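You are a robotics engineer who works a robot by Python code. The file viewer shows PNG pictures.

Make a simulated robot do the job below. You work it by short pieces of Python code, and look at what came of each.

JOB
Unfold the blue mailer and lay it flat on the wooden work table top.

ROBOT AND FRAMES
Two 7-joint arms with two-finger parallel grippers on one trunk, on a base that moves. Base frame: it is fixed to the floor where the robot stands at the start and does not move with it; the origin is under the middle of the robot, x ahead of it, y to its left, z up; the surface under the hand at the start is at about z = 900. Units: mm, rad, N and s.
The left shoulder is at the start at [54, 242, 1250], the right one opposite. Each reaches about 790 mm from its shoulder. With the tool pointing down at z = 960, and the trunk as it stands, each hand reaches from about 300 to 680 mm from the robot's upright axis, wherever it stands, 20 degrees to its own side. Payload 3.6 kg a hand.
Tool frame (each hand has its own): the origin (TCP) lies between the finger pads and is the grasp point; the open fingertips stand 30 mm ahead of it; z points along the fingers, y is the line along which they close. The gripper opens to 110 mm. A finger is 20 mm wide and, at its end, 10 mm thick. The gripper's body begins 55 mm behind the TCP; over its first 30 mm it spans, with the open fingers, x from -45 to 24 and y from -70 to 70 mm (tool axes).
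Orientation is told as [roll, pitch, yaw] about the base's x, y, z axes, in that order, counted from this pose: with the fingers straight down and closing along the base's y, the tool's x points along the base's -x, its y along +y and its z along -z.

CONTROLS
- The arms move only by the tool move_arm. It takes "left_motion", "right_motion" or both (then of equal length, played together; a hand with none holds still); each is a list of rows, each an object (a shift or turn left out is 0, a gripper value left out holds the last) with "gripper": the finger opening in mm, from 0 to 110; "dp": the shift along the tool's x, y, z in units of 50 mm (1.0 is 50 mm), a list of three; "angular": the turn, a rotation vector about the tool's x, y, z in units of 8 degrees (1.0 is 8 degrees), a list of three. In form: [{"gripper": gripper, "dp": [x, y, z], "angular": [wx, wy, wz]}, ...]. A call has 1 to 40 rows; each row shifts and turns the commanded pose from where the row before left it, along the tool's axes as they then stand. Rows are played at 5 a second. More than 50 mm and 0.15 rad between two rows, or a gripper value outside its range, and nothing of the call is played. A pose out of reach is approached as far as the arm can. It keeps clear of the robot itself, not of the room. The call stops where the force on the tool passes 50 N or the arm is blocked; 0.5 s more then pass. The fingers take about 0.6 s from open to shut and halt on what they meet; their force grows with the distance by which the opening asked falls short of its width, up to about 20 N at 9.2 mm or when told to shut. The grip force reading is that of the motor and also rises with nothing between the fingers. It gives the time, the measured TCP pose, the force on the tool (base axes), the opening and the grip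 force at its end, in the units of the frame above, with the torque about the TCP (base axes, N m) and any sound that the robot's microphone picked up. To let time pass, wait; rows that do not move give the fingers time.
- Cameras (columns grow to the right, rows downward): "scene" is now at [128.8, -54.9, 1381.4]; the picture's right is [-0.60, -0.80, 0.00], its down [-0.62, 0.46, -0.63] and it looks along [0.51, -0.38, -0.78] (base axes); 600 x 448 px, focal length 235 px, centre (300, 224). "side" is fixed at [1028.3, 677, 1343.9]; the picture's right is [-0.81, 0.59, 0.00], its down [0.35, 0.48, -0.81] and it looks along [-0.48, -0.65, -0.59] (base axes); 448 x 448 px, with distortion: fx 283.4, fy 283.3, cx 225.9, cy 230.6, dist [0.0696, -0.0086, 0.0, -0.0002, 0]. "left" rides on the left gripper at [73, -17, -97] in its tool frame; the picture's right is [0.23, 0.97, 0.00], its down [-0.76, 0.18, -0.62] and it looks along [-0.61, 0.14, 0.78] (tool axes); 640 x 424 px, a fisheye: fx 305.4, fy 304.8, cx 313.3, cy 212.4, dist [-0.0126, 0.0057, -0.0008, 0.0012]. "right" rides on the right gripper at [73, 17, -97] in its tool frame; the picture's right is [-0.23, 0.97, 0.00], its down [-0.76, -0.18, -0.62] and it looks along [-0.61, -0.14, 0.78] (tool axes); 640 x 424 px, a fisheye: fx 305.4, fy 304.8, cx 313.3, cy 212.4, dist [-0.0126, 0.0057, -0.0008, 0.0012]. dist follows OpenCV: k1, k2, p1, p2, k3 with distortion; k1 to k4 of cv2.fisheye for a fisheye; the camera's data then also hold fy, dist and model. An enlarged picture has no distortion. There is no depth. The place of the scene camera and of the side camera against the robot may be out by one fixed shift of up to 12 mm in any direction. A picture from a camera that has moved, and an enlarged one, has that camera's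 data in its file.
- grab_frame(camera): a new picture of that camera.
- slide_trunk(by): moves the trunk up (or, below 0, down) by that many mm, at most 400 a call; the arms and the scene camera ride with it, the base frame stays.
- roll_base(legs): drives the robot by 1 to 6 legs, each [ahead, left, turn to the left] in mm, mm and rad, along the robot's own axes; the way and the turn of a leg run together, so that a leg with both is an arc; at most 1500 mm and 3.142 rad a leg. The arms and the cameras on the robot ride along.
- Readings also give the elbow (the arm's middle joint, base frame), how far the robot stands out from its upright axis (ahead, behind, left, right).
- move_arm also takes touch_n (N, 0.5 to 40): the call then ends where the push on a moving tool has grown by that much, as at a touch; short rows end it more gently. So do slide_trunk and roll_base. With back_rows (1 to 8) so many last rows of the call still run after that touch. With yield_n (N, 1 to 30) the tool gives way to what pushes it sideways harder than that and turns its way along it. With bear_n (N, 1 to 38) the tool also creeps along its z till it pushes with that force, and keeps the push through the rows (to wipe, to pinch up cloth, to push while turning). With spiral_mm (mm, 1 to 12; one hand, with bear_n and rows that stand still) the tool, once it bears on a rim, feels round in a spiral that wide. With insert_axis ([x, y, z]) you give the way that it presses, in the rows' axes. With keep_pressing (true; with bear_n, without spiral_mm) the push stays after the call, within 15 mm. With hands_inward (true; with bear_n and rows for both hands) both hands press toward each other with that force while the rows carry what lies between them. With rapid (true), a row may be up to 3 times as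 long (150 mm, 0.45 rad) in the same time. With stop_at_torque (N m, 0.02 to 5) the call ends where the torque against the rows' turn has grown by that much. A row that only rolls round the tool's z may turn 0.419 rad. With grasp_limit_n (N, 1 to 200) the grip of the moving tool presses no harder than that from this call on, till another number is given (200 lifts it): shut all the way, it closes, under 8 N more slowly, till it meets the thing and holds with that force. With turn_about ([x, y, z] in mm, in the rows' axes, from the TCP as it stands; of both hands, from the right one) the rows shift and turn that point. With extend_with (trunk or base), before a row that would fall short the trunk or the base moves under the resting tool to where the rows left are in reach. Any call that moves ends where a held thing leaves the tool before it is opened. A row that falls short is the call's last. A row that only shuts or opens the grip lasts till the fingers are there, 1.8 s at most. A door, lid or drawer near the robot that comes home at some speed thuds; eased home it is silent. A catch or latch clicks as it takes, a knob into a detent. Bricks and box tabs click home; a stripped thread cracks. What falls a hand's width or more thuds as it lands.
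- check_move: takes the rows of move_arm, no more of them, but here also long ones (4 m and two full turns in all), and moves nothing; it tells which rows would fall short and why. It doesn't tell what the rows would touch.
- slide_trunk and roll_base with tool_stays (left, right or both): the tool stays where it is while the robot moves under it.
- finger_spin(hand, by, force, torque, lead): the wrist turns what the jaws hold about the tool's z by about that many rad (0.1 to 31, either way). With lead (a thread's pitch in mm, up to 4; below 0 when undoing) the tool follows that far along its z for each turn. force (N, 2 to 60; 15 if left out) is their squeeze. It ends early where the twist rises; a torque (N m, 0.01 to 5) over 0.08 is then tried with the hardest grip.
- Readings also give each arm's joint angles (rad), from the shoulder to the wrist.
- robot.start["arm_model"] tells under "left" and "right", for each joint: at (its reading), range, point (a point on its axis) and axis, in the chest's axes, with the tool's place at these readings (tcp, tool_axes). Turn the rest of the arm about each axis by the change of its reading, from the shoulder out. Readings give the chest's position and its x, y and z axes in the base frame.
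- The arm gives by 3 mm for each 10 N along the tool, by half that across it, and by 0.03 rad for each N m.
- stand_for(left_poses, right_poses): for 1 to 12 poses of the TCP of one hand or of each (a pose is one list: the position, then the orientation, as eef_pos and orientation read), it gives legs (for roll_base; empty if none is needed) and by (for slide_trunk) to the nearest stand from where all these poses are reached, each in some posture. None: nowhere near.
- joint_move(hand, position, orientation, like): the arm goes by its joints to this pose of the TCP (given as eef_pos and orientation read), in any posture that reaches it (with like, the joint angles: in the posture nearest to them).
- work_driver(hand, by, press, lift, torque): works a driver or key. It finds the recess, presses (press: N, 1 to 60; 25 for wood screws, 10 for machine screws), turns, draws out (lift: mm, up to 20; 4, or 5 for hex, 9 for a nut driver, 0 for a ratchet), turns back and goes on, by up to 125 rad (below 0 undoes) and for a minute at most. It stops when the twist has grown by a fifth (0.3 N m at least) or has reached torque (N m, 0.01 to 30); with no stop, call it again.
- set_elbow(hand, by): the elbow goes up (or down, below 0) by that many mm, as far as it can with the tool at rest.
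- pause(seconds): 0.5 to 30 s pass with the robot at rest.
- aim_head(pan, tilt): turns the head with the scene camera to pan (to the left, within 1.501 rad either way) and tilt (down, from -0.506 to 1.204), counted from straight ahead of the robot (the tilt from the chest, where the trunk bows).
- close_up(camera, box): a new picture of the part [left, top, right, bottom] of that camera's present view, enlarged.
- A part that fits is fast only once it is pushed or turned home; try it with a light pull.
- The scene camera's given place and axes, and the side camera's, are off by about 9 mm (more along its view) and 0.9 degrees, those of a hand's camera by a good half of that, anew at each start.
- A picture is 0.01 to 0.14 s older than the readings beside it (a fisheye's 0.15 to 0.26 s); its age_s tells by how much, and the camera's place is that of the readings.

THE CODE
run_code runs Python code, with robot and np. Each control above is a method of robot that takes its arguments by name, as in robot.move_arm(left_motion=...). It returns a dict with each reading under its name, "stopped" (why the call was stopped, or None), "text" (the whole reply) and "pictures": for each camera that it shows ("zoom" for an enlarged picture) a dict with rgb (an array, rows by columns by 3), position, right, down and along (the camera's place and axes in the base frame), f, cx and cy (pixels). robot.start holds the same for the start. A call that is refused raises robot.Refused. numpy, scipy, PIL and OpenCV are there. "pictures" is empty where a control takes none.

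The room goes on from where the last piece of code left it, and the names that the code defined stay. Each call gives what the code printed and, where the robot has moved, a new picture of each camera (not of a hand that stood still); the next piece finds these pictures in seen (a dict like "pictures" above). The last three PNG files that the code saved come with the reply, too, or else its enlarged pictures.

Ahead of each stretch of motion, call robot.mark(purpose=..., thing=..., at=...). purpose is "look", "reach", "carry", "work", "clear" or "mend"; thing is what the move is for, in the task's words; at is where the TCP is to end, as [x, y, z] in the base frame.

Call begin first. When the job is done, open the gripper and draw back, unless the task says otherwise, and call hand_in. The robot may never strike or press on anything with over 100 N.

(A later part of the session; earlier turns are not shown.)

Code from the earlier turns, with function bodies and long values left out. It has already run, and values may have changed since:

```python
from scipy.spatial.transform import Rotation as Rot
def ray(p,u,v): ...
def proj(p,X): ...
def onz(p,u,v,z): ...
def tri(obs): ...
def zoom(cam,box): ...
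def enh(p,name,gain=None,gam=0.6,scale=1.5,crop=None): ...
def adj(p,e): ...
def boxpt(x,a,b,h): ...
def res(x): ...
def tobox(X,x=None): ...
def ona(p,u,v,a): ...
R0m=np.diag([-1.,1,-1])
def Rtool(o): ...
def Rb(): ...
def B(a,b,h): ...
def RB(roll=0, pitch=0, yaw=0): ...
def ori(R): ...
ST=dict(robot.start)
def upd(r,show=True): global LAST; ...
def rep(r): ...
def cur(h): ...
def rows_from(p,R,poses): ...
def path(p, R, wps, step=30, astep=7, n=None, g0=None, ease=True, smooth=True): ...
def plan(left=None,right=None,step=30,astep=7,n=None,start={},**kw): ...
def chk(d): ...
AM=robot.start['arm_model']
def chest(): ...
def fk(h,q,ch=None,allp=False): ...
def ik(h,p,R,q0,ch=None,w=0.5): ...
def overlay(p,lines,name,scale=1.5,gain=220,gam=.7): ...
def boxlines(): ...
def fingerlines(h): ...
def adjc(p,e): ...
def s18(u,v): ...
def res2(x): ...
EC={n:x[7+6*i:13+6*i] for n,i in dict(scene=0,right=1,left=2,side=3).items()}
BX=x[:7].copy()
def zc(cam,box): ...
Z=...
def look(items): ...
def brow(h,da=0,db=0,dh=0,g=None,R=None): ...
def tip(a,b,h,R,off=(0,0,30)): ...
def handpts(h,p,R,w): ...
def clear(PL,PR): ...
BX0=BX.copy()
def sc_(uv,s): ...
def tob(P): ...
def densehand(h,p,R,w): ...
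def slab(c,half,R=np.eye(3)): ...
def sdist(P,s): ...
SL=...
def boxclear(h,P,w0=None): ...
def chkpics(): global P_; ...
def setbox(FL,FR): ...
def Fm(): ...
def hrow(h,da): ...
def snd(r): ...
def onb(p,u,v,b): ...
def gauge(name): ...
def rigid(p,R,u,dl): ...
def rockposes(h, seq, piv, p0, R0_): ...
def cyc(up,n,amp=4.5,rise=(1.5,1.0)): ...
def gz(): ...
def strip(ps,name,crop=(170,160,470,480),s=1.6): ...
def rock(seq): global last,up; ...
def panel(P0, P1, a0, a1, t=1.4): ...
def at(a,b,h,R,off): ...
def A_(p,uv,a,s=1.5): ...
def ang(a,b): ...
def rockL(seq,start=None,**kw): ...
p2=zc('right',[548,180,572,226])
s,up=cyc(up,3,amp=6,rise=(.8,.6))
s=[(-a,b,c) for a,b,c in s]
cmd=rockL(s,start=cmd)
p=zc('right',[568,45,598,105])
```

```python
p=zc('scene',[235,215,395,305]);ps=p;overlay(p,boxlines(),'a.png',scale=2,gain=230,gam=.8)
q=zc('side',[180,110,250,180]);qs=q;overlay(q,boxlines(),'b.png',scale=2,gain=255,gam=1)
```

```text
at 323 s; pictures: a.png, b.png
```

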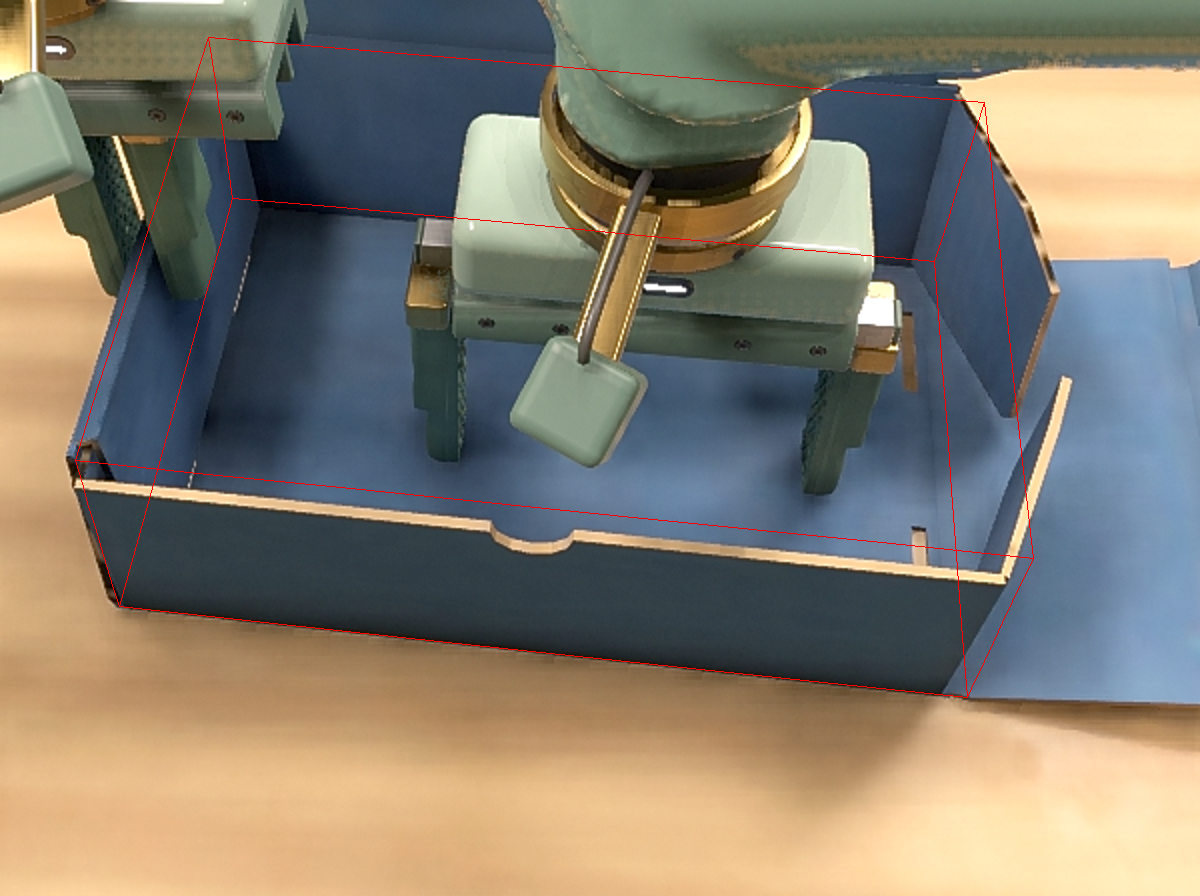

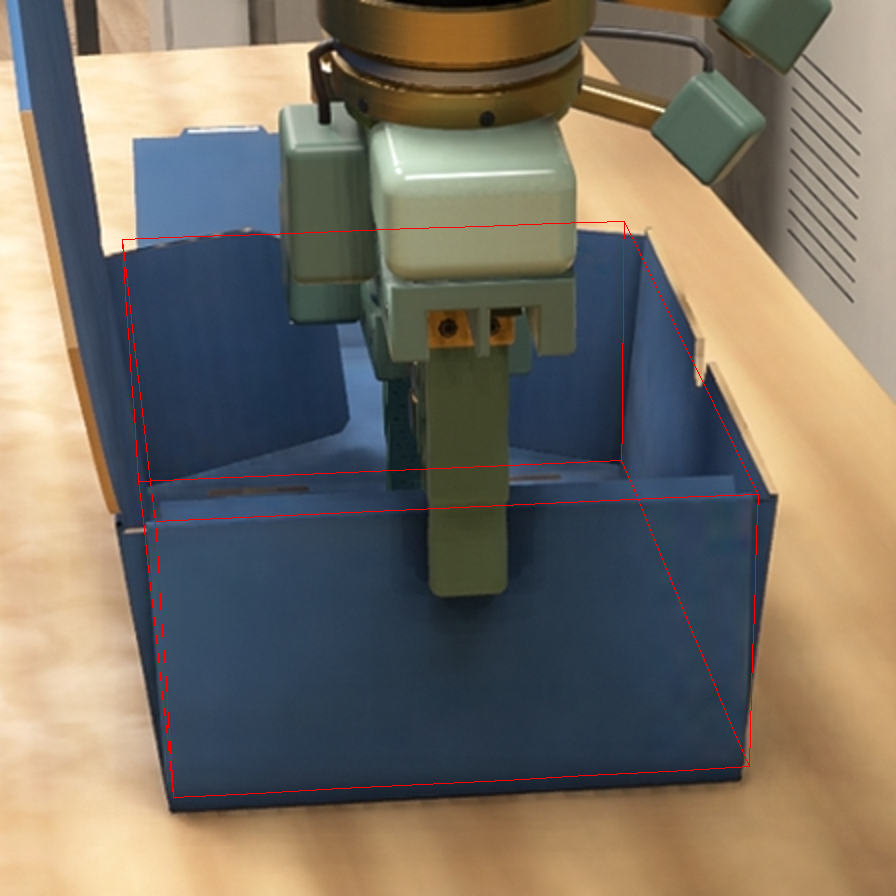

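```python
BX[:2]=B(1.0,2.3,0)[:2]
for nm,uv,h in[('FRbot',(944,692),0),('FLbot',(119,606),0),('FRtop',(1005,580),78),('FLtop',(76,484),78),('BRtop',(958,88),78),('fear tip',(1066,378),80),('bear tip',(1056,290),68)]:
    print(nm,tobox(onz(ps,*sc_(uv,2),900+h)).round(1))
X,e=tri([(ps,*sc_((1005,578),2)),(qs,*sc_((648,232),2))]);print(tobox(X),e)
X,e=tri([(ps,*sc_((958,90),2)),(qs,*sc_((106,257),2))]);print(tobox(X),e)
X,e=tri([(ps,*sc_((76,484),2)),(qs,*sc_((776,496),2))]);print(tobox(X),e)
```

```text
FRbot [ -83.1 -122.9    0. ]
FLbot [-83.8 125.1   0. ]
FRtop [ -89.6 -122.6   78. ]
FLtop [-89.4 123.8  78. ]
BRtop [  91.2 -122.3   78. ]
fear tip [ -24.2 -144.5   80. ]
bear tip [  17.6 -148.9   68. ]
[ -90.6 -121.9   79.8] [0.5 0.5]
[  88.4 -121.7   78.6] [0.8 0.8]
[-89.9 123.2  79.5] [0.4 0.4]
at 323 s; pictures: none, as the robot has not moved
```

```python
R=RB()
Lrows=[brow('left',dh=-2.7)]*2+[Z]*3
Rrows=[Z]*2+[brow('right',dh=7)]*2+[brow('right',dh=4)]
robot.mark(purpose='work',thing='blue mailer: swing front right ear open flat',at=[float(v) for v in tip(-101,-182,50,R)])
r=upd(robot.move_arm(left_motion=Lrows,right_motion=Rrows))
W=[(-12,-45,35,60),(-25,-80,48,8),(-36,-112,50,4),(-42,-150,50,4),(-57,-173,50,4),(-80,-183,50,4),(-101,-182,50,4)]
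PR=path(*cur('right'),[(tip(a,b,h,R),R,g) for a,b,h,g in W],step=18,g0=110)
d={'right_motion':rows_from(*cur('right'),PR)};chk(d)
SL['rears']=slab((0,-137,42),(1,1,1));boxclear('right',PR)
r=upd(robot.move_arm(**d))
p=zc('scene',[300,200,460,320]);ps=p;overlay(p,boxlines(),'a.png',scale=1.5,gain=230,gam=.8)
q=zc('side',[185,100,265,180]);qs=q;overlay(q,boxlines(),'b.png',scale=1.5,gain=255,gam=1)
```

```text
stopped: None clock 325.6
left tcp [  1.2 124.1  95.5] rpy [-5.3 -0.1 -0.2] F [-1.6  0.1  2.7] T [0.46, 0.04, -0.18] w 9.8 gf 19.7 elbow [-172.4  366.1  336.3]
right tcp [-11.8 -32.   34.3] rpy [-0.5  0.1  0. ] F [0.4 0.1 1.8] T [-0.09, 0.01, 0.03] w 109.7 gf 0.1 elbow [ -91.2 -296.6  305.6]
  > left joints allow a turn about the tool's z of: [4.712, -2.094]
  > right joints allow a turn about the tool's z of: [1.222, -4.887]
  > stops so far: 1, the hardest at 64 N
15 rows: every row is in reach
right floor 9 | floor 23 | floor 34 | floor 41 | rears 45 | rears 37 | rears 30 | rears 28 | rears 29 | rears 34 | front 40 | front 39 | front 42 | front 42 | front 41
stopped: None clock 328.9
left tcp [  1.8 124.6  94.5] rpy [-5.8 -0.1 -0.5] F [-0.2  1.2  3.5] T [0.21, -0.01, -0.16] w 8.5 gf 19.8 elbow [-174.2  370.6  338.1]
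right tcp [ -98.8 -182.6   78.9] rpy [ 0.4 -0.2  0.1] F [-0.3 -0.1  0.6] T [-0.04, 0.0, 0.04] w 3.3 gf 0.0 elbow [-153.8 -457.3  343. ]
  > right joints allow a turn about the tool's z of: [1.047, -5.061]
  > stops so far: 1, the hardest at 64 N
at 329 s; pictures: scene, right, left, side, a.png, b.png
```

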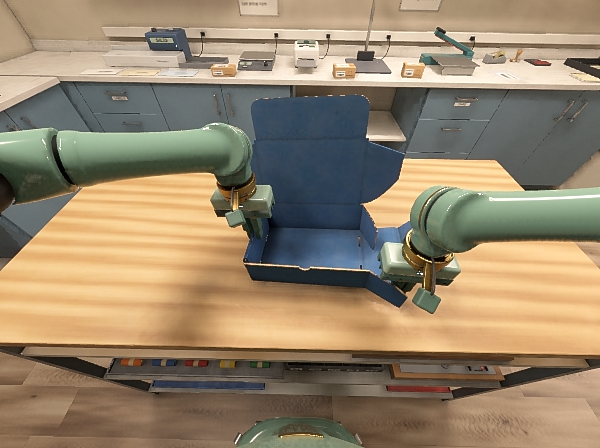

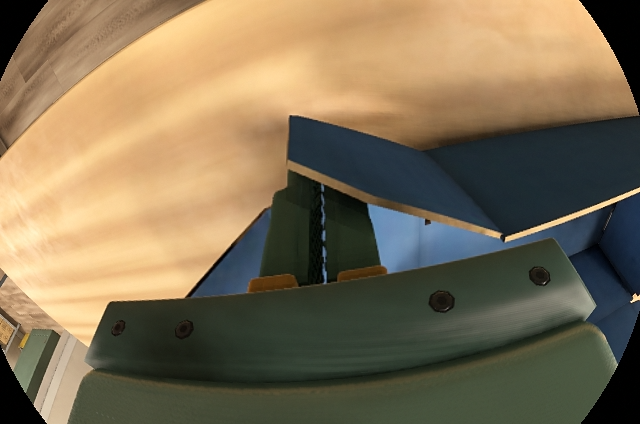

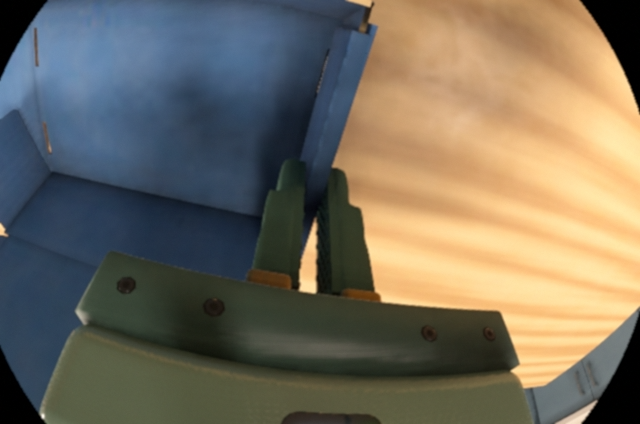

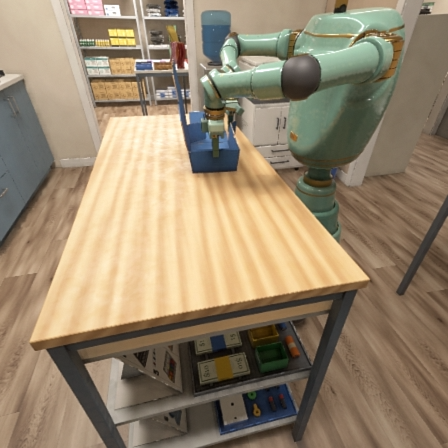

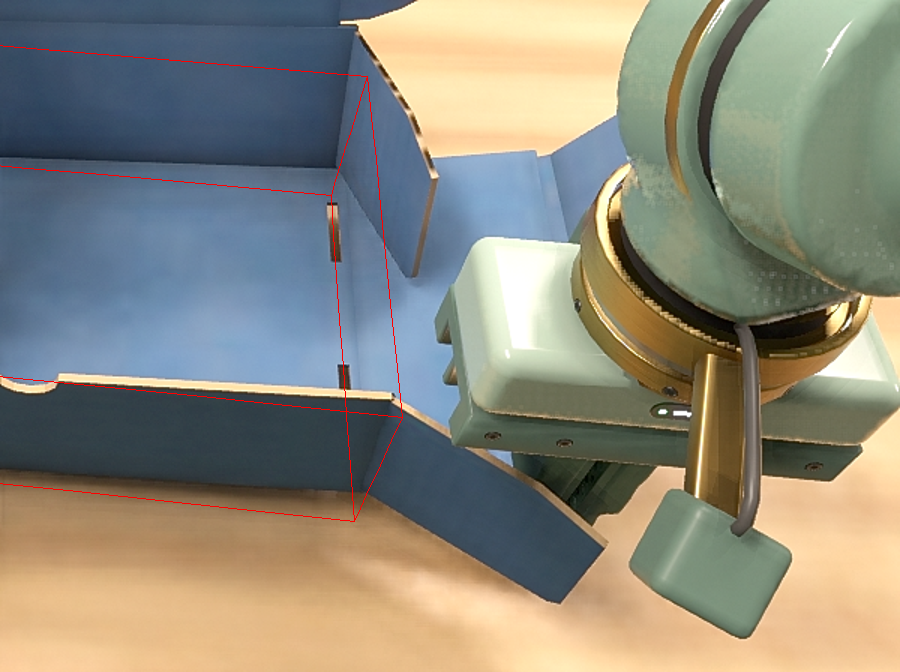

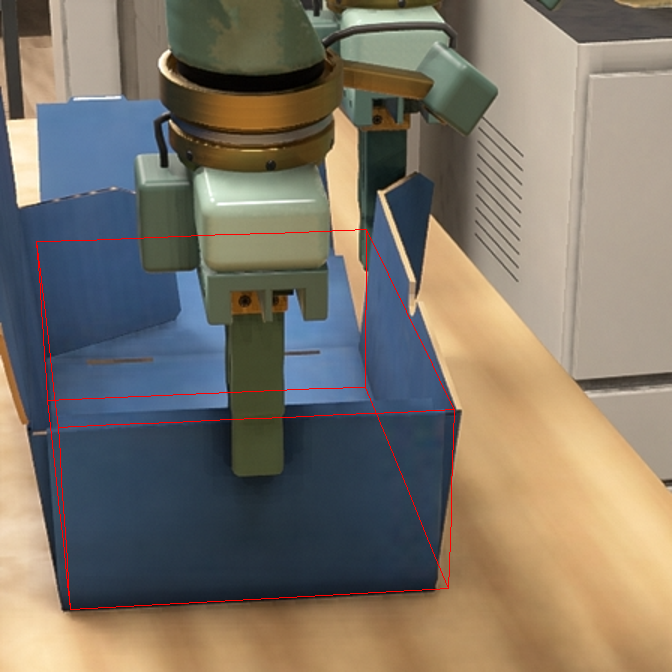

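```python
X1,e=tri([(ps,*sc_((396,398),1.5)),(qs,*sc_((379,190),1.5))]);print(tobox(X1),e)
X2,e=tri([(ps,*sc_((606,543),1.5)),(qs,*sc_((433,186),1.5))]);print(tobox(X2),e)
X3,e=tri([(ps,*sc_((357,27),1.5)),(qs,*sc_((22,208),1.5))]);print(tobox(X3),e)
p=zc('scene',[245,222,285,270]);enh(p,'a.png',gain=150,scale=1.5)
p=zc('left',[295,30,350,115]);enh(p,'b.png',gain=130,scale=1.3)
p=zc('right',[585,180,639,270]);enh(p,'c.png',gain=130,scale=1.3)
```

```text
[ -88.4 -119.9  102.3] [0.5 0.5]
[-126.  -186.1   85.8] [1.3 1.3]
[  90.1 -118.5  101.3] [1.3 1.3]
at 329 s; pictures: a.png, b.png, c.png
```

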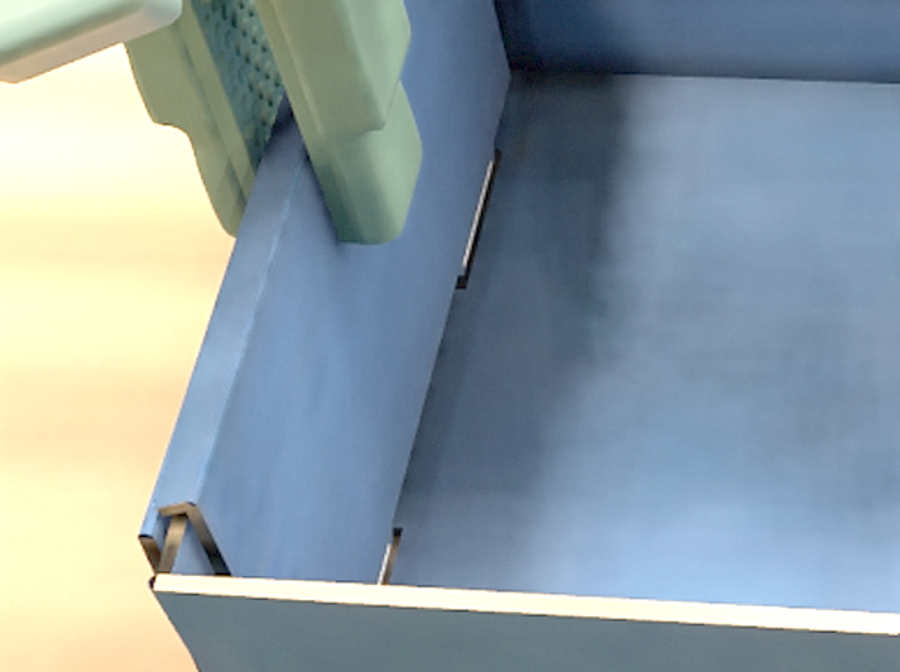

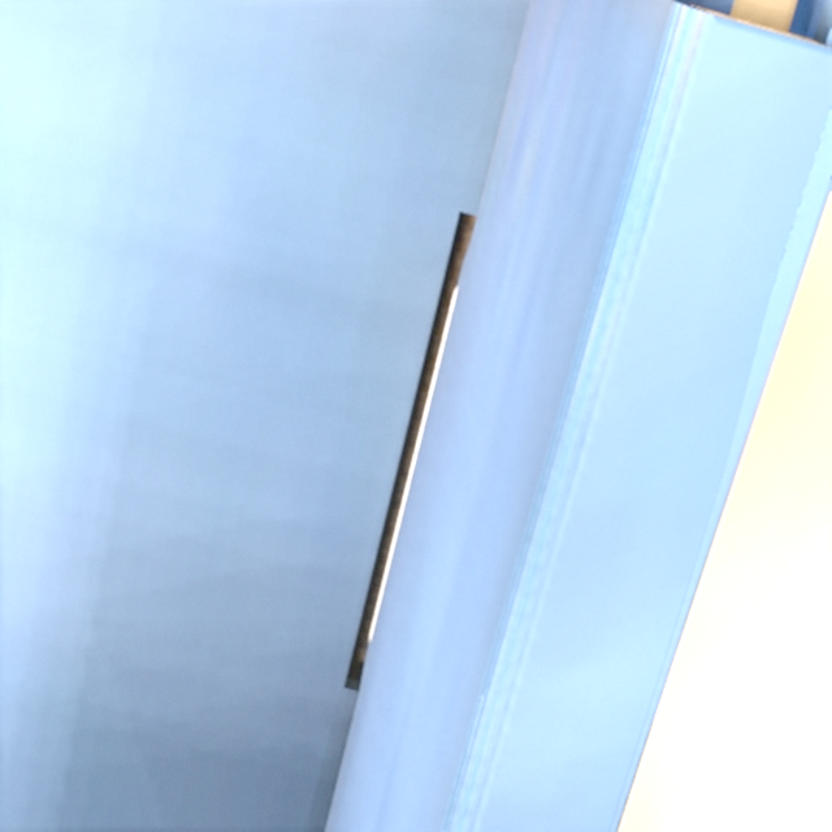

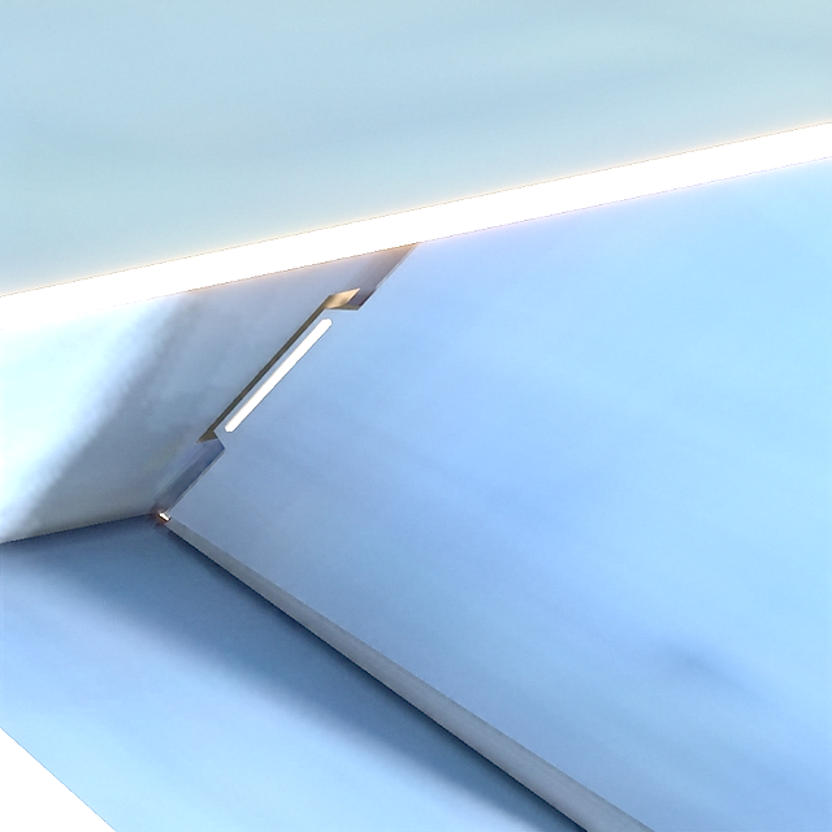

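```python
print(ona(qs,*sc_((38,105),1.5),80).round(1))
Qr=Rot.from_euler('x',-5.3,degrees=True).as_matrix()
def rolled(s): 
    c,hf,R_=s;o=np.array([0,127,0.]);return (o+Qr@(c-o),hf,Qr@R_)
SL0=dict(SL);SL0.pop('rears');SL0.pop('rflat')
SL={k:(rolled(v) if k!='floor' else v) for k,v in SL0.items()}
SL['rout']=panel((-126,24),(-208,40),-83,83);SL['rin']=panel((-210,40),(-265,104),-79,79)
SL['fear']=slab((-98,-158,70),(12,38,36))
W=[(-62,-166,62,0),(-18,-122,70,0),(22,-108,72,-4),(40,-128,72,-12),(48,-156,72,-20),(62,-174,72,-28),(83,-183,72,-36),(104,-182,72,-42)]
PR=path(*cur('right'),[(tip(a,b,h,RB(pitch=pt)),RB(pitch=pt),4) for a,b,h,pt in W],step=20,g0=4)
d={'right_motion':rows_from(*cur('right'),PR)};chk(d);boxclear('right',PR)
print(clear([(*cur('left'),None)]*len(PR),PR)[:,0].round())
```

```text
[ 80. -16. 173.]
16 rows: every row is in reach
right fear -7 | fear -4 | fear 12 | fear 26 | rout 36 | rout 40 | rout 43 | rout 46 | lid 38 | lid 33 | back 36 | rout 33 | fear 27 | fear 17 | lid 10 | lid 5
[193. 185. 175. 163. 149. 134. 125. 116. 116. 132. 151. 167. 182. 189. 190. 188.]
at 329 s; pictures: scene, side
```

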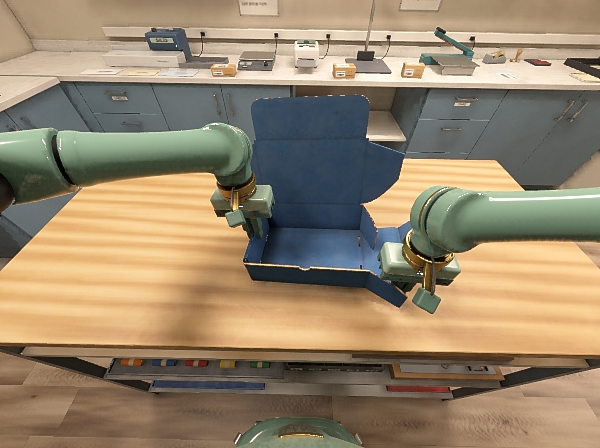

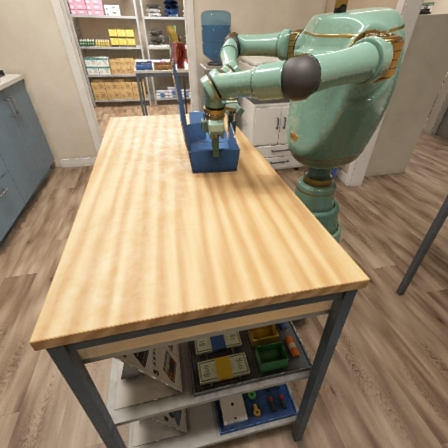

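```python
e=onb(qs,*sc_((38,105),1.5),-265);print(e.round(1));assert e[2]<115
robot.mark(purpose='work',thing='blue mailer: swing back right ear open flat',at=[float(v) for v in PR[-1][0]])
r=upd(robot.move_arm(**d))
p=zc('scene',[300,180,460,320]);ps=p;enh(p,'a.png',scale=1.5,gain=230,gam=.8)
q=zc('side',[165,90,265,190]);qs=q;enh(q,'b.png',scale=1.5,gain=255,gam=1)
```

```text
[  75.5 -265.   112.3]
stopped: None clock 332.7
left tcp [  1.7 124.2  94.4] rpy [-5.9  0.  -0.1] F [-0.4 -0.1  2. ] T [0.11, 0.02, 0.08] w 8.5 gf 20.1 elbow [-174.2  370.6  338.1]
right tcp [  82.1 -181.5   93. ] rpy [ -0.  -41.7   0.2] F [-0.9 -0.4  0. ] T [-0.05, 0.04, -0.03] w 3.0 gf 0.0 elbow [-143.9 -442.4  320.6]
  > right joints allow a turn about the tool's z of: [1.222, -5.236]
  > stops so far: 1, the hardest at 64 N
at 333 s; pictures: scene, right, side, a.png, b.png
```

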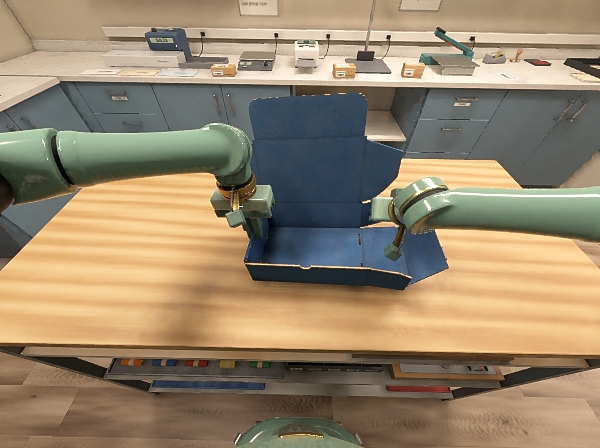

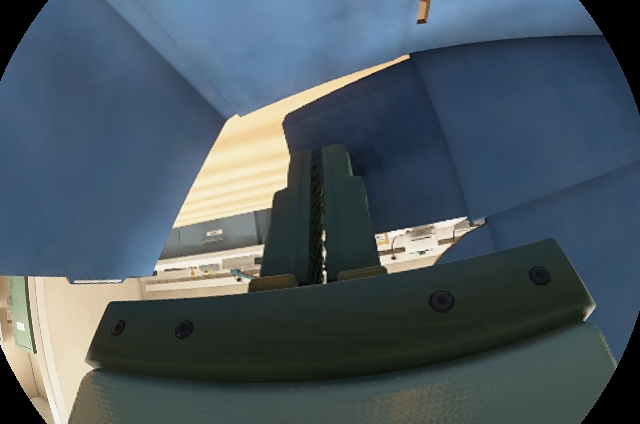

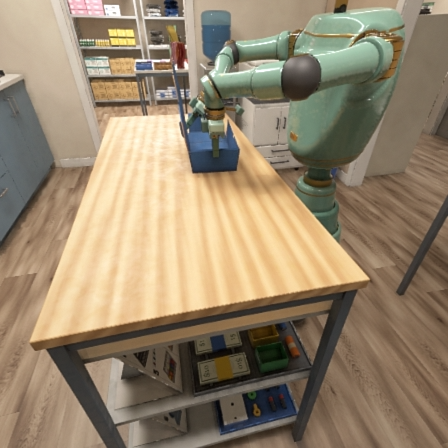

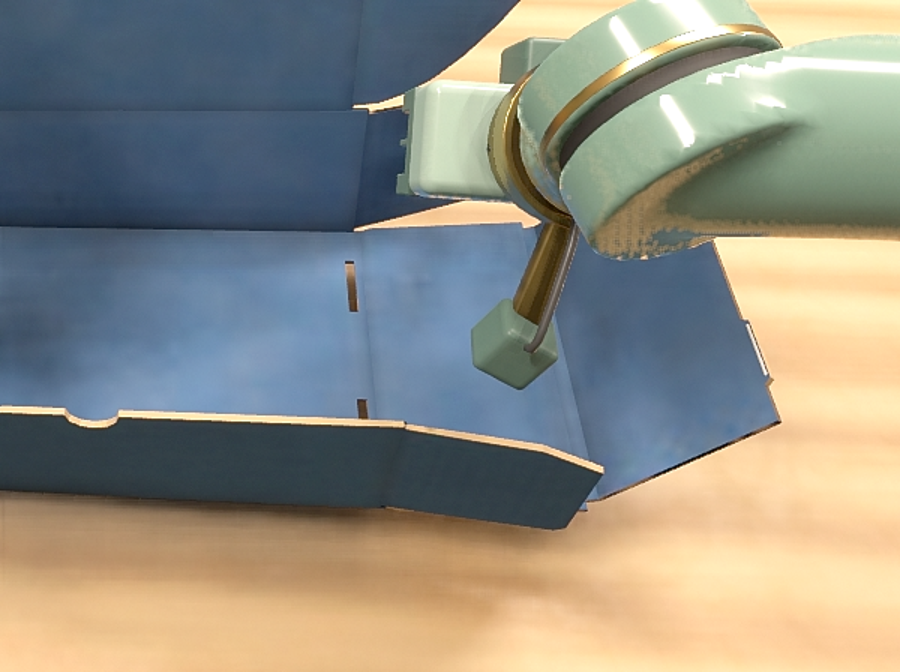

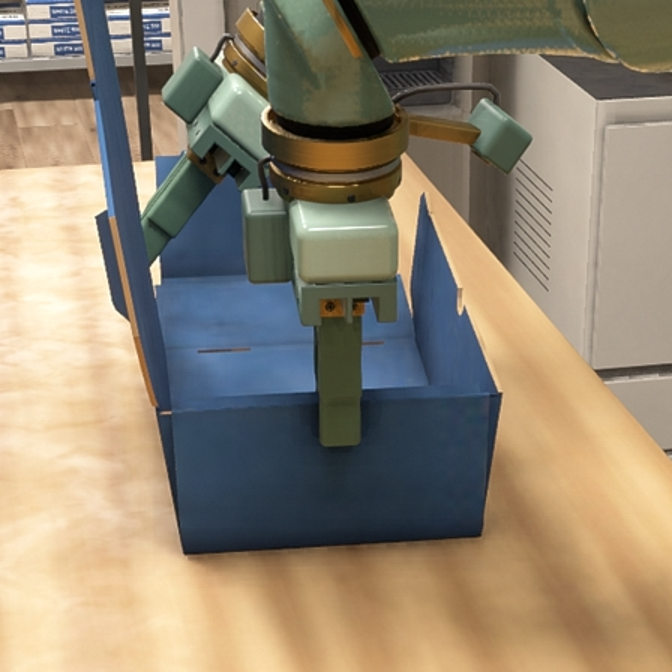

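```python
H=tobox(onz(ps,*sc_((404,424),1.5),900+103));L=tobox(onz(ps,*sc_((20,409),1.5),900+90.5))
T=tobox(onz(ps,*sc_((541,448),1.5),900+103+4.5));print(H,L,T)
print('wall dir',np.degrees(np.arctan2(H[0]-L[0],L[1]-H[1])),'ear dir',np.degrees(np.arctan2(T[0]-H[0],H[1]-T[1])))
X,e=tri([(ps,*sc_((541,448),1.5)),(qs,*sc_((424,194),1.5))]);print(tobox(X),e)
g=adjc(seen['right'] if False else robot.grab_frame(camera='right')['pictures']['right'],EC['right'])
X,e=tri([(g,282,124),(qs,*sc_((114,297),1.5))]);print('back ear lower tip',tobox(X),e)
X,e=tri([(g,410,54),(ps,*sc_((355,229),1.5))]);print('back ear hinge bottom',tobox(X),e)
X,e=tri([(g,470,219),(ps,*sc_((369,112),1.5))]);print('back ear hinge top',tobox(X),e)
```

```text
[ -83.4 -120.2  103. ] [-86.4  31.3  90.5] [ -90.9 -169.9  107.5]
wall dir 1.146075252208551 ear dir -8.550511791970758
[ -87.5 -172.1  102.8] [0.3 0.3]
back ear lower tip [ 116.9 -201.    36.8] [1.2 1.2]
back ear hinge bottom [  92.6 -128.5   21.8] [2.3 2.3]
back ear hinge top [  95.9 -120.5  105. ] [2.9 2.9]
at 333 s; pictures: none, as the robot has not moved
```

```python
print('BX',BX,'BX0',BX0)
print('robot axis',tobox([-9,-38,900],BX0))
print(LAST['text'])
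p=zc('scene',[0,150,600,400]);pw=p;enh(p,'a.png',scale=2,gain=255,gam=1)
p=zc('scene',[230,85,420,230]);pl_=p;enh(p,'b.png',scale=2,gain=200,gam=.8)
q=zc('side',[150,55,250,180]);ql_=q;enh(q,'c.png',scale=2,gain=255,gam=1)
```

```text
BX [ 428.7 -236.1   -0.5  166.3  254.5   81.1  900. ] BX0 [ 428.9 -228.3   -0.4  166.3  254.5   81.1  900. ]
robot axis [-477.4    6.8    0. ]
clock: 332.7
left_eef_pos: [488.4, -127.2, 994.4]
left_orientation: [-0.103, 0.0, -0.489]
left_wrist_force: [-0.4, 0.1, 2.0]
left_wrist_torque: [0.11, -0.03, 0.08]
left_width: 8.5
left_grip_force: 20.1
left_joint angles: [1.634, 0.506, -1.731, 1.611, 2.047, -1.555, 1.459]
left_elbow: [448.3, 172.9, 1238.1]
right_eef_pos: [416.3, -435.0, 993.0]
right_orientation: [-0.004, -0.727, -0.482]
right_wrist_force: [-1.0, 0.1, 0.0]
right_wrist_torque: [-0.03, 0.06, -0.03]
right_width: 3.0
right_grip_force: 0.0
right_joint angles: [1.562, 0.78, -1.815, 1.96, 1.025, -1.426, 1.96]
right_elbow: [94.4, -559.7, 1220.6]
right joints allow a turn about the tool's z of: [1.222, -5.236]
trunk travel left (down, up): [-365.0, 398.0]
robot x, y, heading: [-9.3, -37.8, -0.389]
stands out: [571.0, 316.0, 436.0, 509.0]
chest position: [23.4, -51.8, 1250.8]
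chest axes: [[0.9197, -0.3807, -0.0961], [0.3824, 0.924, 0.0001], [0.0888, -0.0368, 0.9954]]
head pan, tilt: [0.002, 0.852]
stops so far: 1, the hardest at 64 N
at 333 s; pictures: a.png, b.png, c.png
```

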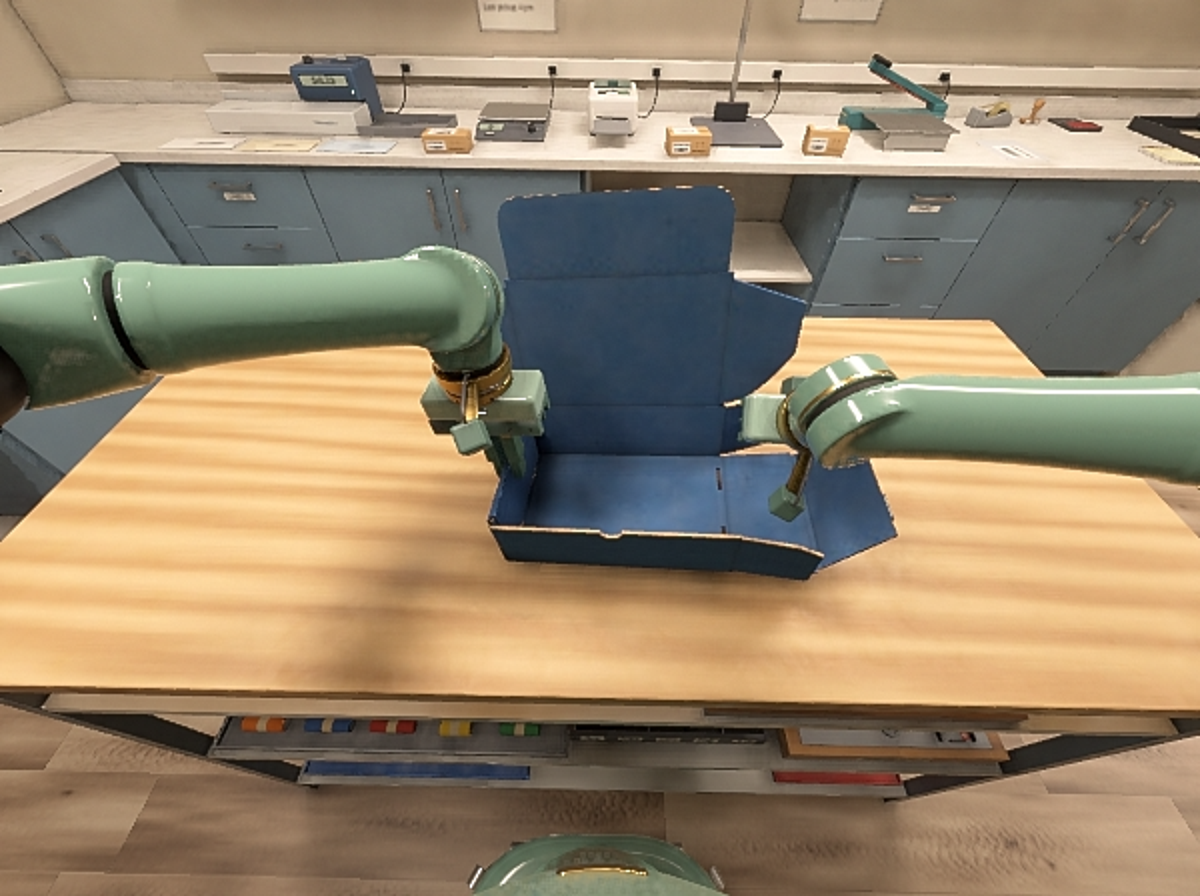

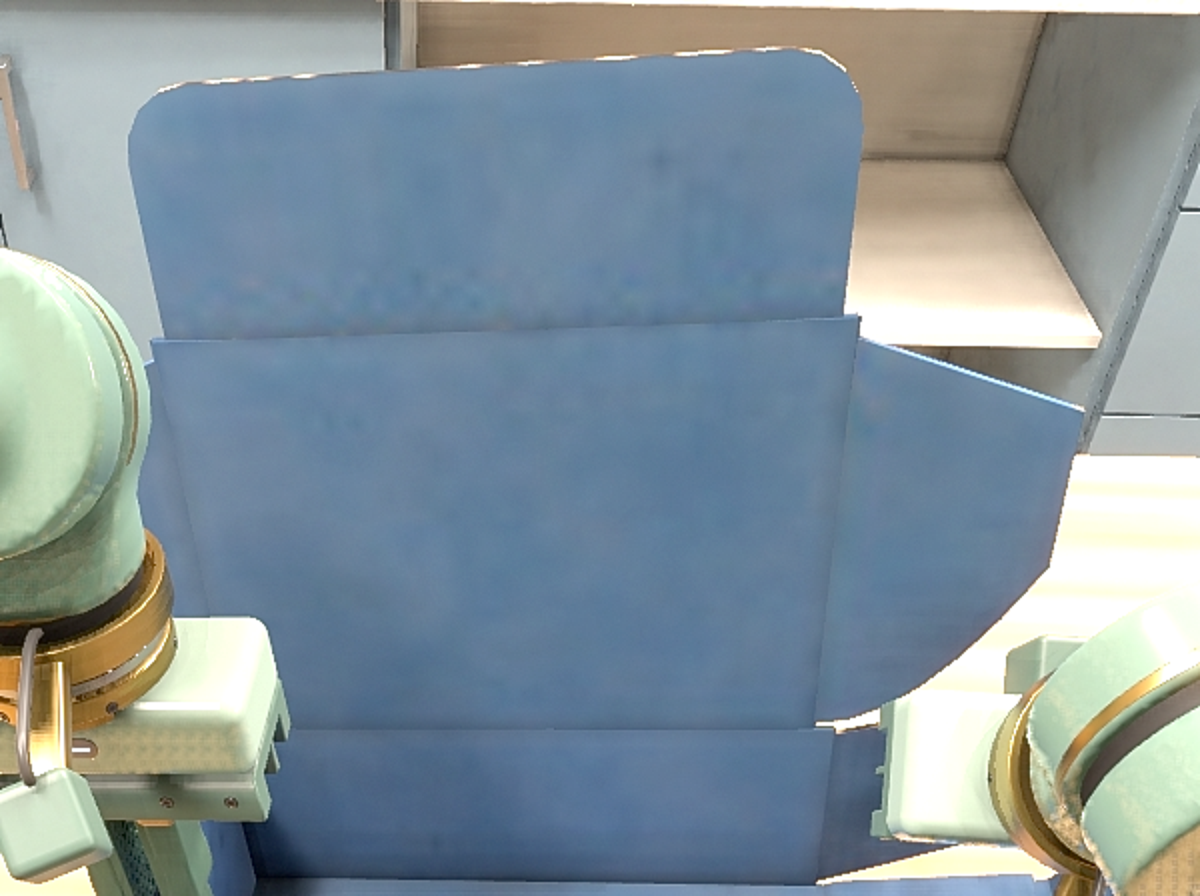

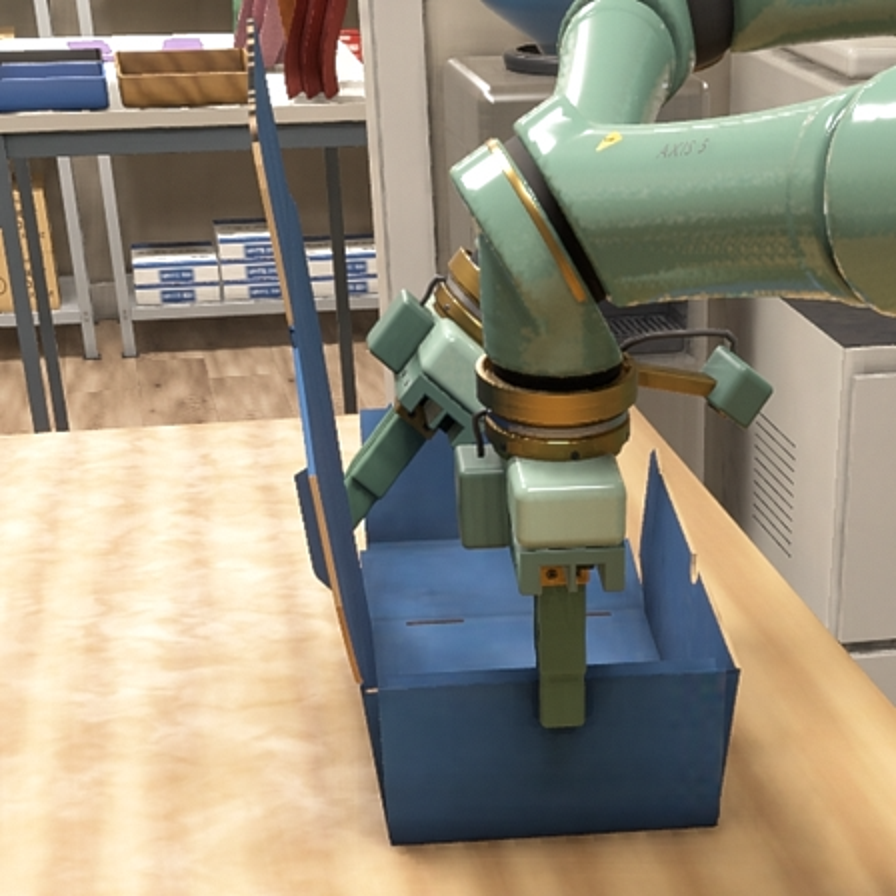

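```python
np.set_printoptions(precision=1,suppress=True)
print('yaw deg',np.degrees(BX[2]),np.degrees(BX0[2]))
# table front edge: find boundary by brightness in the scene picture
im=pw['rgb'].astype(float).sum(2)
pts=[]
for u in range(20,600,40):
    col=im[330:365,u-2:u+3].mean(1);g=np.diff(col);i=np.argmin(g[:]);
    j=np.where(g<0.45*g.min())[0][0]
    v=330+j+.5+ (0 if j==0 else 0)
    X=tobox(onz(pw,u,v,900),BX0);pts.append(X);print(u,v,X)
pts=np.array(pts);print(np.polyfit(pts[:,1],pts[:,0],1)*[57.3,1])
for uv in[(810,318),(990,320)]: print('far edge',tobox(onz(pw,*sc_(uv,2),900),BX0))
# lid outline, on the lid's plane
o=B(86,0,11);n=Rb()@np.array([np.cos(np.radians(7)),0,-np.sin(np.radians(7))])
for uv in[(833,728),(818,722),(905,695),(950,665),(1050,565),(1083,410),(860,337),(860,316),(152,340),(790,48)]:
    c,dd=ray(pl_,*sc_(uv,2));X=tobox(c+dd*((o-c)@n)/(dd@n));Y=Qr.T@(X-[0,127,0])+[0,127,0];print(uv,Y,'r',np.hypot(Y[0]-83,Y[2]).round())
```

```text
yaw deg -27.92031820996859 -22.680862256190473
20 342.5 [-207.1  540.4    0. ]
60 343.5 [-207.1  464.     0. ]
100 343.5 [-205.5  388.8    0. ]
140 344.5 [-205.6  312.6    0. ]
180 345.5 [-205.7  236.5    0. ]
220 346.5 [-205.7  160.7    0. ]
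260 347.5 [-205.8   85.     0. ]
300 348.5 [-205.9    9.5    0. ]
340 349.5 [-206.   -65.7    0. ]
380 349.5 [-204.3 -141.2    0. ]
420 351.5 [-206.1 -215.7    0. ]
460 351.5 [-204.5 -291.2    0. ]
500 352.5 [-204.6 -365.9    0. ]
540 353.5 [-204.7 -440.4    0. ]
580 354.5 [-204.8 -514.7    0. ]
[  -0.1 -205.5]
far edge [ 445.4 -366.4    0. ]
far edge [ 449.7 -701.7    0. ]
(833, 728) [  97.3 -126.    79.8] r 81.0
(818, 722) [  97.6 -120.1   82.6] r 84.0
(905, 695) [  99.4 -150.9   95.2] r 97.0
(950, 665) [ 101.2 -165.3  108.5] r 110.0
(1050, 565) [ 106.6 -192.7  149.6] r 151.0
(1083, 410) [ 113.4 -192.1  205.7] r 208.0
(860, 337) [ 115.7 -118.9  231.5] r 234.0
(860, 316) [ 116.5 -118.2  238.2] r 241.0
(152, 340) [113.8 113.6 237.1] r 239.0
(790, 48) [125.6 -90.2 314.5] r 317.0
at 333 s; pictures: none, as the robot has not moved
```

```python
np.set_printoptions(precision=2,suppress=True)
print(np.array(AM['left']['range']).T,np.array(AM['right']['range']).T)
BXold=BX.copy()
def frameN(da,db=0,yaw=0):
    x=BX0.copy();x[:2]=boxpt(BX0,da,db,0)[:2];x[2]+=np.radians(yaw);return x
def ikchain(h,poses,q=None,names=None):
    q=np.array(ST[h+'_joint angles']) if q is None else q;p0_,R0__=fk(h,q)
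    for i,(p,R) in enumerate(poses):
        for pp,RR,_ in path(p0_,R0__,[(p,R,None)],step=60,astep=20,ease=False): q,e,mg=ik(h,pp,RR,q)
        P=fk(h,q,allp=True)[2];p0_,R0__=p,R
        print(h,names[i] if names else i,'err %.1f margin %.2f'%(e,mg),q,'elbow',tobox(P[3]).round(),'wrist',tobox(P[5]).round())
    return q
def Rlid(th,tilt=0,yw=0):
    # left hand at the lid's left flap; th = lid angle over the table; tilt into the lid's plane; yw = toward the lid's tip
    Rf=Rot.from_euler('z',yw,degrees=True).as_matrix()@Rot.from_euler('x',-90+tilt,degrees=True).as_matrix()
    return Rb()@Rot.from_euler('y',-th,degrees=True).as_matrix()@Rf@R0m
def lidpt(th,r,b,n=0):
    t=np.radians(th);return B(83+r*np.cos(t)-n*np.sin(t),b,1.4+r*np.sin(t)+n*np.cos(t))
BX=frameN(-85)
padLow=np.array([0,55,30.])
R1=Rlid(83);print(Rb().T@R1)
Lp=[(B(0,150,170),RB(roll=-15)),(lidpt(83,190,250),R1),(lidpt(83,190,185),R1)]
for th,tl,yw in[(60,5,8),(40,10,15),(20,15,22),(4,18,28)]:
    R=Rlid(th,tl,yw);Lp.append((lidpt(th,185,158)-R@padLow,R))
Lp+=[(B(150,300,130),RB(roll=-55)),(B(0,267,75),RB(roll=-42)),(B(0,272,135),RB(roll=-97)),(B(85,272,135),RB(roll=-97)),(B(85,270,65),RB(roll=-68))]
ql=ikchain('left',Lp)
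padR=np.array([0,-55,30.])
Rp=[(at(0,-20,10,RB(roll=58),padR),RB(roll=58)),(at(0,73,15,RB(roll=58),padR),RB(roll=58)),(at(0,160,90,RB(roll=58),padR),RB(roll=58)),(at(0,275,6,RB(roll=55),padR),RB(roll=55)),
 (tip(30,115,50,RB(roll=20,pitch=-10)),RB(roll=20,pitch=-10)),(tip(108,182,50,RB(roll=20,pitch=-42)),RB(roll=20,pitch=-42)),(tip(-30,115,50,RB(roll=15)),RB(roll=15)),(tip(-101,182,50,RB(roll=15)),RB(roll=15)),
 (tip(-75,-60,60,RB(roll=15)),RB(roll=15)),(tip(-155,-60,-10,RB(roll=30)),RB(roll=30)),(B(0,-267,75),RB(roll=42)),(B(0,-272,135),RB(roll=97)),(B(85,-272,135),RB(roll=97)),(B(85,-270,65),RB(roll=68))]
qr=ikchain('right',Rp)
BX=BXold.copy()
```

```text
[[-1.15 -0.4  -2.57  0.03 -2.86 -2.86 -3.  ]
 [ 2.97  2.57  2.57  2.51  2.86  2.86  3.  ]] [[-1.15 -0.4  -2.57  0.03 -2.86 -2.86 -3.  ]
 [ 2.97  2.57  2.57  2.51  2.86  2.86  3.  ]]
[[-0.12  0.99  0.  ]
 [ 0.    0.   -1.  ]
 [-0.99 -0.12 -0.  ]]
left 0 err 0.0 margin 0.38 [ 1.77  0.85 -1.68  2.13  2.13 -1.5   1.69] elbow [-113.  465.  370.] wrist [ -0. 199. 354.]
left 1 err 0.0 margin 0.01 [ 0.66  0.65 -0.25  1.32  2.85 -1.86 -0.65] elbow [-181.  433.  151.] wrist [106. 440. 190.]
left 2 err 0.0 margin 0.19 [ 0.64  0.55 -0.28  1.45  2.68 -1.69 -0.65] elbow [-176.  406.  132.] wrist [106. 375. 190.]
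left 3 err 0.0 margin 0.22 [ 0.59  0.57 -0.31  1.47  2.64 -1.44 -0.4 ] elbow [-187.  410.  127.] wrist [ 96. 370. 173.]
left 4 err 0.0 margin 0.33 [ 0.69  0.53 -0.41  1.3   2.53 -1.25 -0.17] elbow [-162.  397.  137.] wrist [124. 358. 157.]
left 5 err 0.0 margin 0.47 [ 0.81  0.5  -0.56  1.13  2.39 -1.08  0.11] elbow [-137.  385.  152.] wrist [149. 342. 143.]
left 6 err 0.0 margin 0.57 [ 0.91  0.46 -0.7   0.96  2.3  -1.    0.37] elbow [-115.  370.  167.] wrist [169. 328. 128.]
left 7 err 0.0 margin 0.22 [ 1.08  0.83 -0.87  1.1   2.64 -1.8   0.67] elbow [-139.  464.  240.] wrist [150. 456. 239.]
left 8 err 0.0 margin 0.59 [ 0.72  1.22 -0.88  1.92  2.25 -1.29  0.77] elbow [-250.  534.  256.] wrist [ -0. 394. 216.]
left 9 err 8.3 margin 0.01 [ 0.2   0.42  0.26  1.61  2.85 -2.15  1.02] elbow [-282.  383.   72.] wrist [ -5. 457. 116.]
left 10 err 1.0 margin 0.01 [ 0.55  0.34  0.24  1.2   2.85 -2.41  1.11] elbow [-186.  359.   98.] wrist [ 84. 460. 112.]
left 11 err 0.0 margin 0.37 [ 0.54  0.34  0.21  1.3   2.43 -2.49  1.09] elbow [-188.  358.   97.] wrist [ 85. 446. 136.]
right 0 err 0.0 margin 0.56 [ 1.14  0.78 -1.51  1.95  1.9  -0.62  0.96] elbow [-126. -432.  228.] wrist [   0. -177.  173.]
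right 1 err 0.0 margin 0.66 [ 1.19  0.51 -1.56  1.86  1.61 -0.58  1.3 ] elbow [ -81. -359.  217.] wrist [  0. -84. 178.]
right 2 err 0.0 margin 0.65 [ 1.34  0.25 -1.52  1.78  1.52 -0.69  1.65] elbow [ -43. -284.  252.] wrist [ -0.   3. 253.]
right 3 err 0.0 margin 0.23 [ 1.21 -0.17 -1.58  1.24  1.51 -0.63  1.46] elbow [ -66. -153.  214.] wrist [  0. 126. 177.]
right 4 err 0.0 margin 0.51 [ 1.59  0.11 -1.8   1.7   1.57 -1.2   2.06] elbow [ -25. -240.  320.] wrist [ -8.  41. 254.]
right 5 err 0.0 margin 0.21 [ 1.52 -0.19 -1.9   1.44  1.   -1.38  2.52] elbow [ -40. -148.  296.] wrist [-39. 126. 204.]
right 6 err 0.0 margin 0.47 [ 1.55  0.07 -1.73  1.73  1.79 -1.37  2.08] elbow [ -26. -228.  309.] wrist [-30.  58. 262.]
right 7 err 0.0 margin 0.23 [ 1.56 -0.17 -1.76  1.71  1.74 -1.38  2.32] elbow [ -37. -153.  311.] wrist [-101.  125.  262.]
right 8 err 0.0 margin 0.21 [ 1.61  0.65 -1.81  2.31  1.7  -1.34  2.07] elbow [ -72. -401.  328.] wrist [ -75. -117.  272.]
right 9 err 0.0 margin 0.05 [ 1.2   0.86 -1.87  2.46  1.07 -1.06  2.02] elbow [-140. -453.  240.] wrist [-155. -170.  181.]
right 10 err 0.0 margin 0.45 [ 1.35  1.32 -1.64  1.91  2.41 -1.07  0.54] elbow [-236. -530.  315.] wrist [   0. -394.  216.]
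right 11 err 14.4 margin 0.01 [ 0.19  0.44  0.29  1.61  2.85 -2.15  1.02] elbow [-284. -375.   74.] wrist [  -9. -455.  118.]
right 12 err 6.3 margin 0.01 [ 0.54  0.36  0.26  1.2   2.85 -2.41  1.11] elbow [-188. -351.   99.] wrist [  81. -458.  114.]
right 13 err 0.0 margin 0.35 [ 0.54  0.37  0.21  1.27  2.47 -2.51  1.09] elbow [-187. -353.  101.] wrist [  85. -446.  136.]
at 333 s; pictures: none, as the robot has not moved
```

```python
BN=frameN(-88,-30)
BX=BN.copy()
R1=Rlid(83)
hold=(lidpt(83,190,185),R1)
Lp=[(B(0,124,100),RB(roll=-6)),(B(0,135,150),RB(roll=-10)),(B(40,250,190),Rot.from_matrix(RB()).as_matrix()@Rot.from_rotvec(.55*Rot.from_matrix(RB().T@R1).as_rotvec()).as_matrix()),(lidpt(83,190,250),R1),hold]+[hold]*10
for th,tl,yw in[(60,5,8),(40,10,15),(20,15,22),(4,18,28)]:
    R=Rlid(th,tl,yw);Lp.append((lidpt(th,185,158)-R@padLow,R))
Lp+=[(B(150,300,130),RB(roll=-55)),(B(0,267,75),RB(roll=-42)),(B(0,205,125),RB(roll=-55)),(B(88,270,65),RB(roll=-62))]
w0=(at(0,-20,10,RB(roll=58),padR),RB(roll=58))
Rp=[(B(0,-120,160),RB(roll=30)),w0,w0,w0,w0,(at(0,73,15,RB(roll=58),padR),RB(roll=58)),(at(0,160,90,RB(roll=58),padR),RB(roll=58)),(at(0,275,6,RB(roll=55),padR),RB(roll=55)),
 (tip(30,115,50,RB(roll=20,pitch=-10)),RB(roll=20,pitch=-10)),(tip(108,182,50,RB(roll=20,pitch=-42)),RB(roll=20,pitch=-42)),(tip(-30,115,50,RB(roll=15)),RB(roll=15)),(tip(-115,182,50,RB(roll=15)),RB(roll=15)),
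 (tip(-75,-60,60,RB(roll=15)),RB(roll=15)),(tip(-155,-60,-10,RB(roll=25,pitch=15)),RB(roll=25,pitch=15)),(tip(-100,-150,100,RB(roll=25)),RB(roll=25))]
Rp+=[Rp[-1]]*5+[(B(0,-267,75),RB(roll=42)),(B(0,-205,125),RB(roll=55)),(B(88,-270,65),RB(roll=62))]
print(len(Lp),len(Rp))
PLc=[(p,R,60) for p,R in Lp];PRc=[(p,R,60) for p,R in Rp]
print(clear(PLc,PRc)[:,0].round())
try:
    print(robot.check_move(left_motion=rows_from(*cur('left'),PLc),right_motion=rows_from(*cur('right'),PRc))['text'])
except Exception as e: print(e)
BX=BXold.copy()
```

```text
23 23
[139.  70. 198. 219. 166. 104.  36.  18.  37.  14.  73. 131. 214. 272. 318. 323. 359. 373. 375. 433. 434. 315. 449.]
every row is in reach
at 333 s; pictures: scene, side
```

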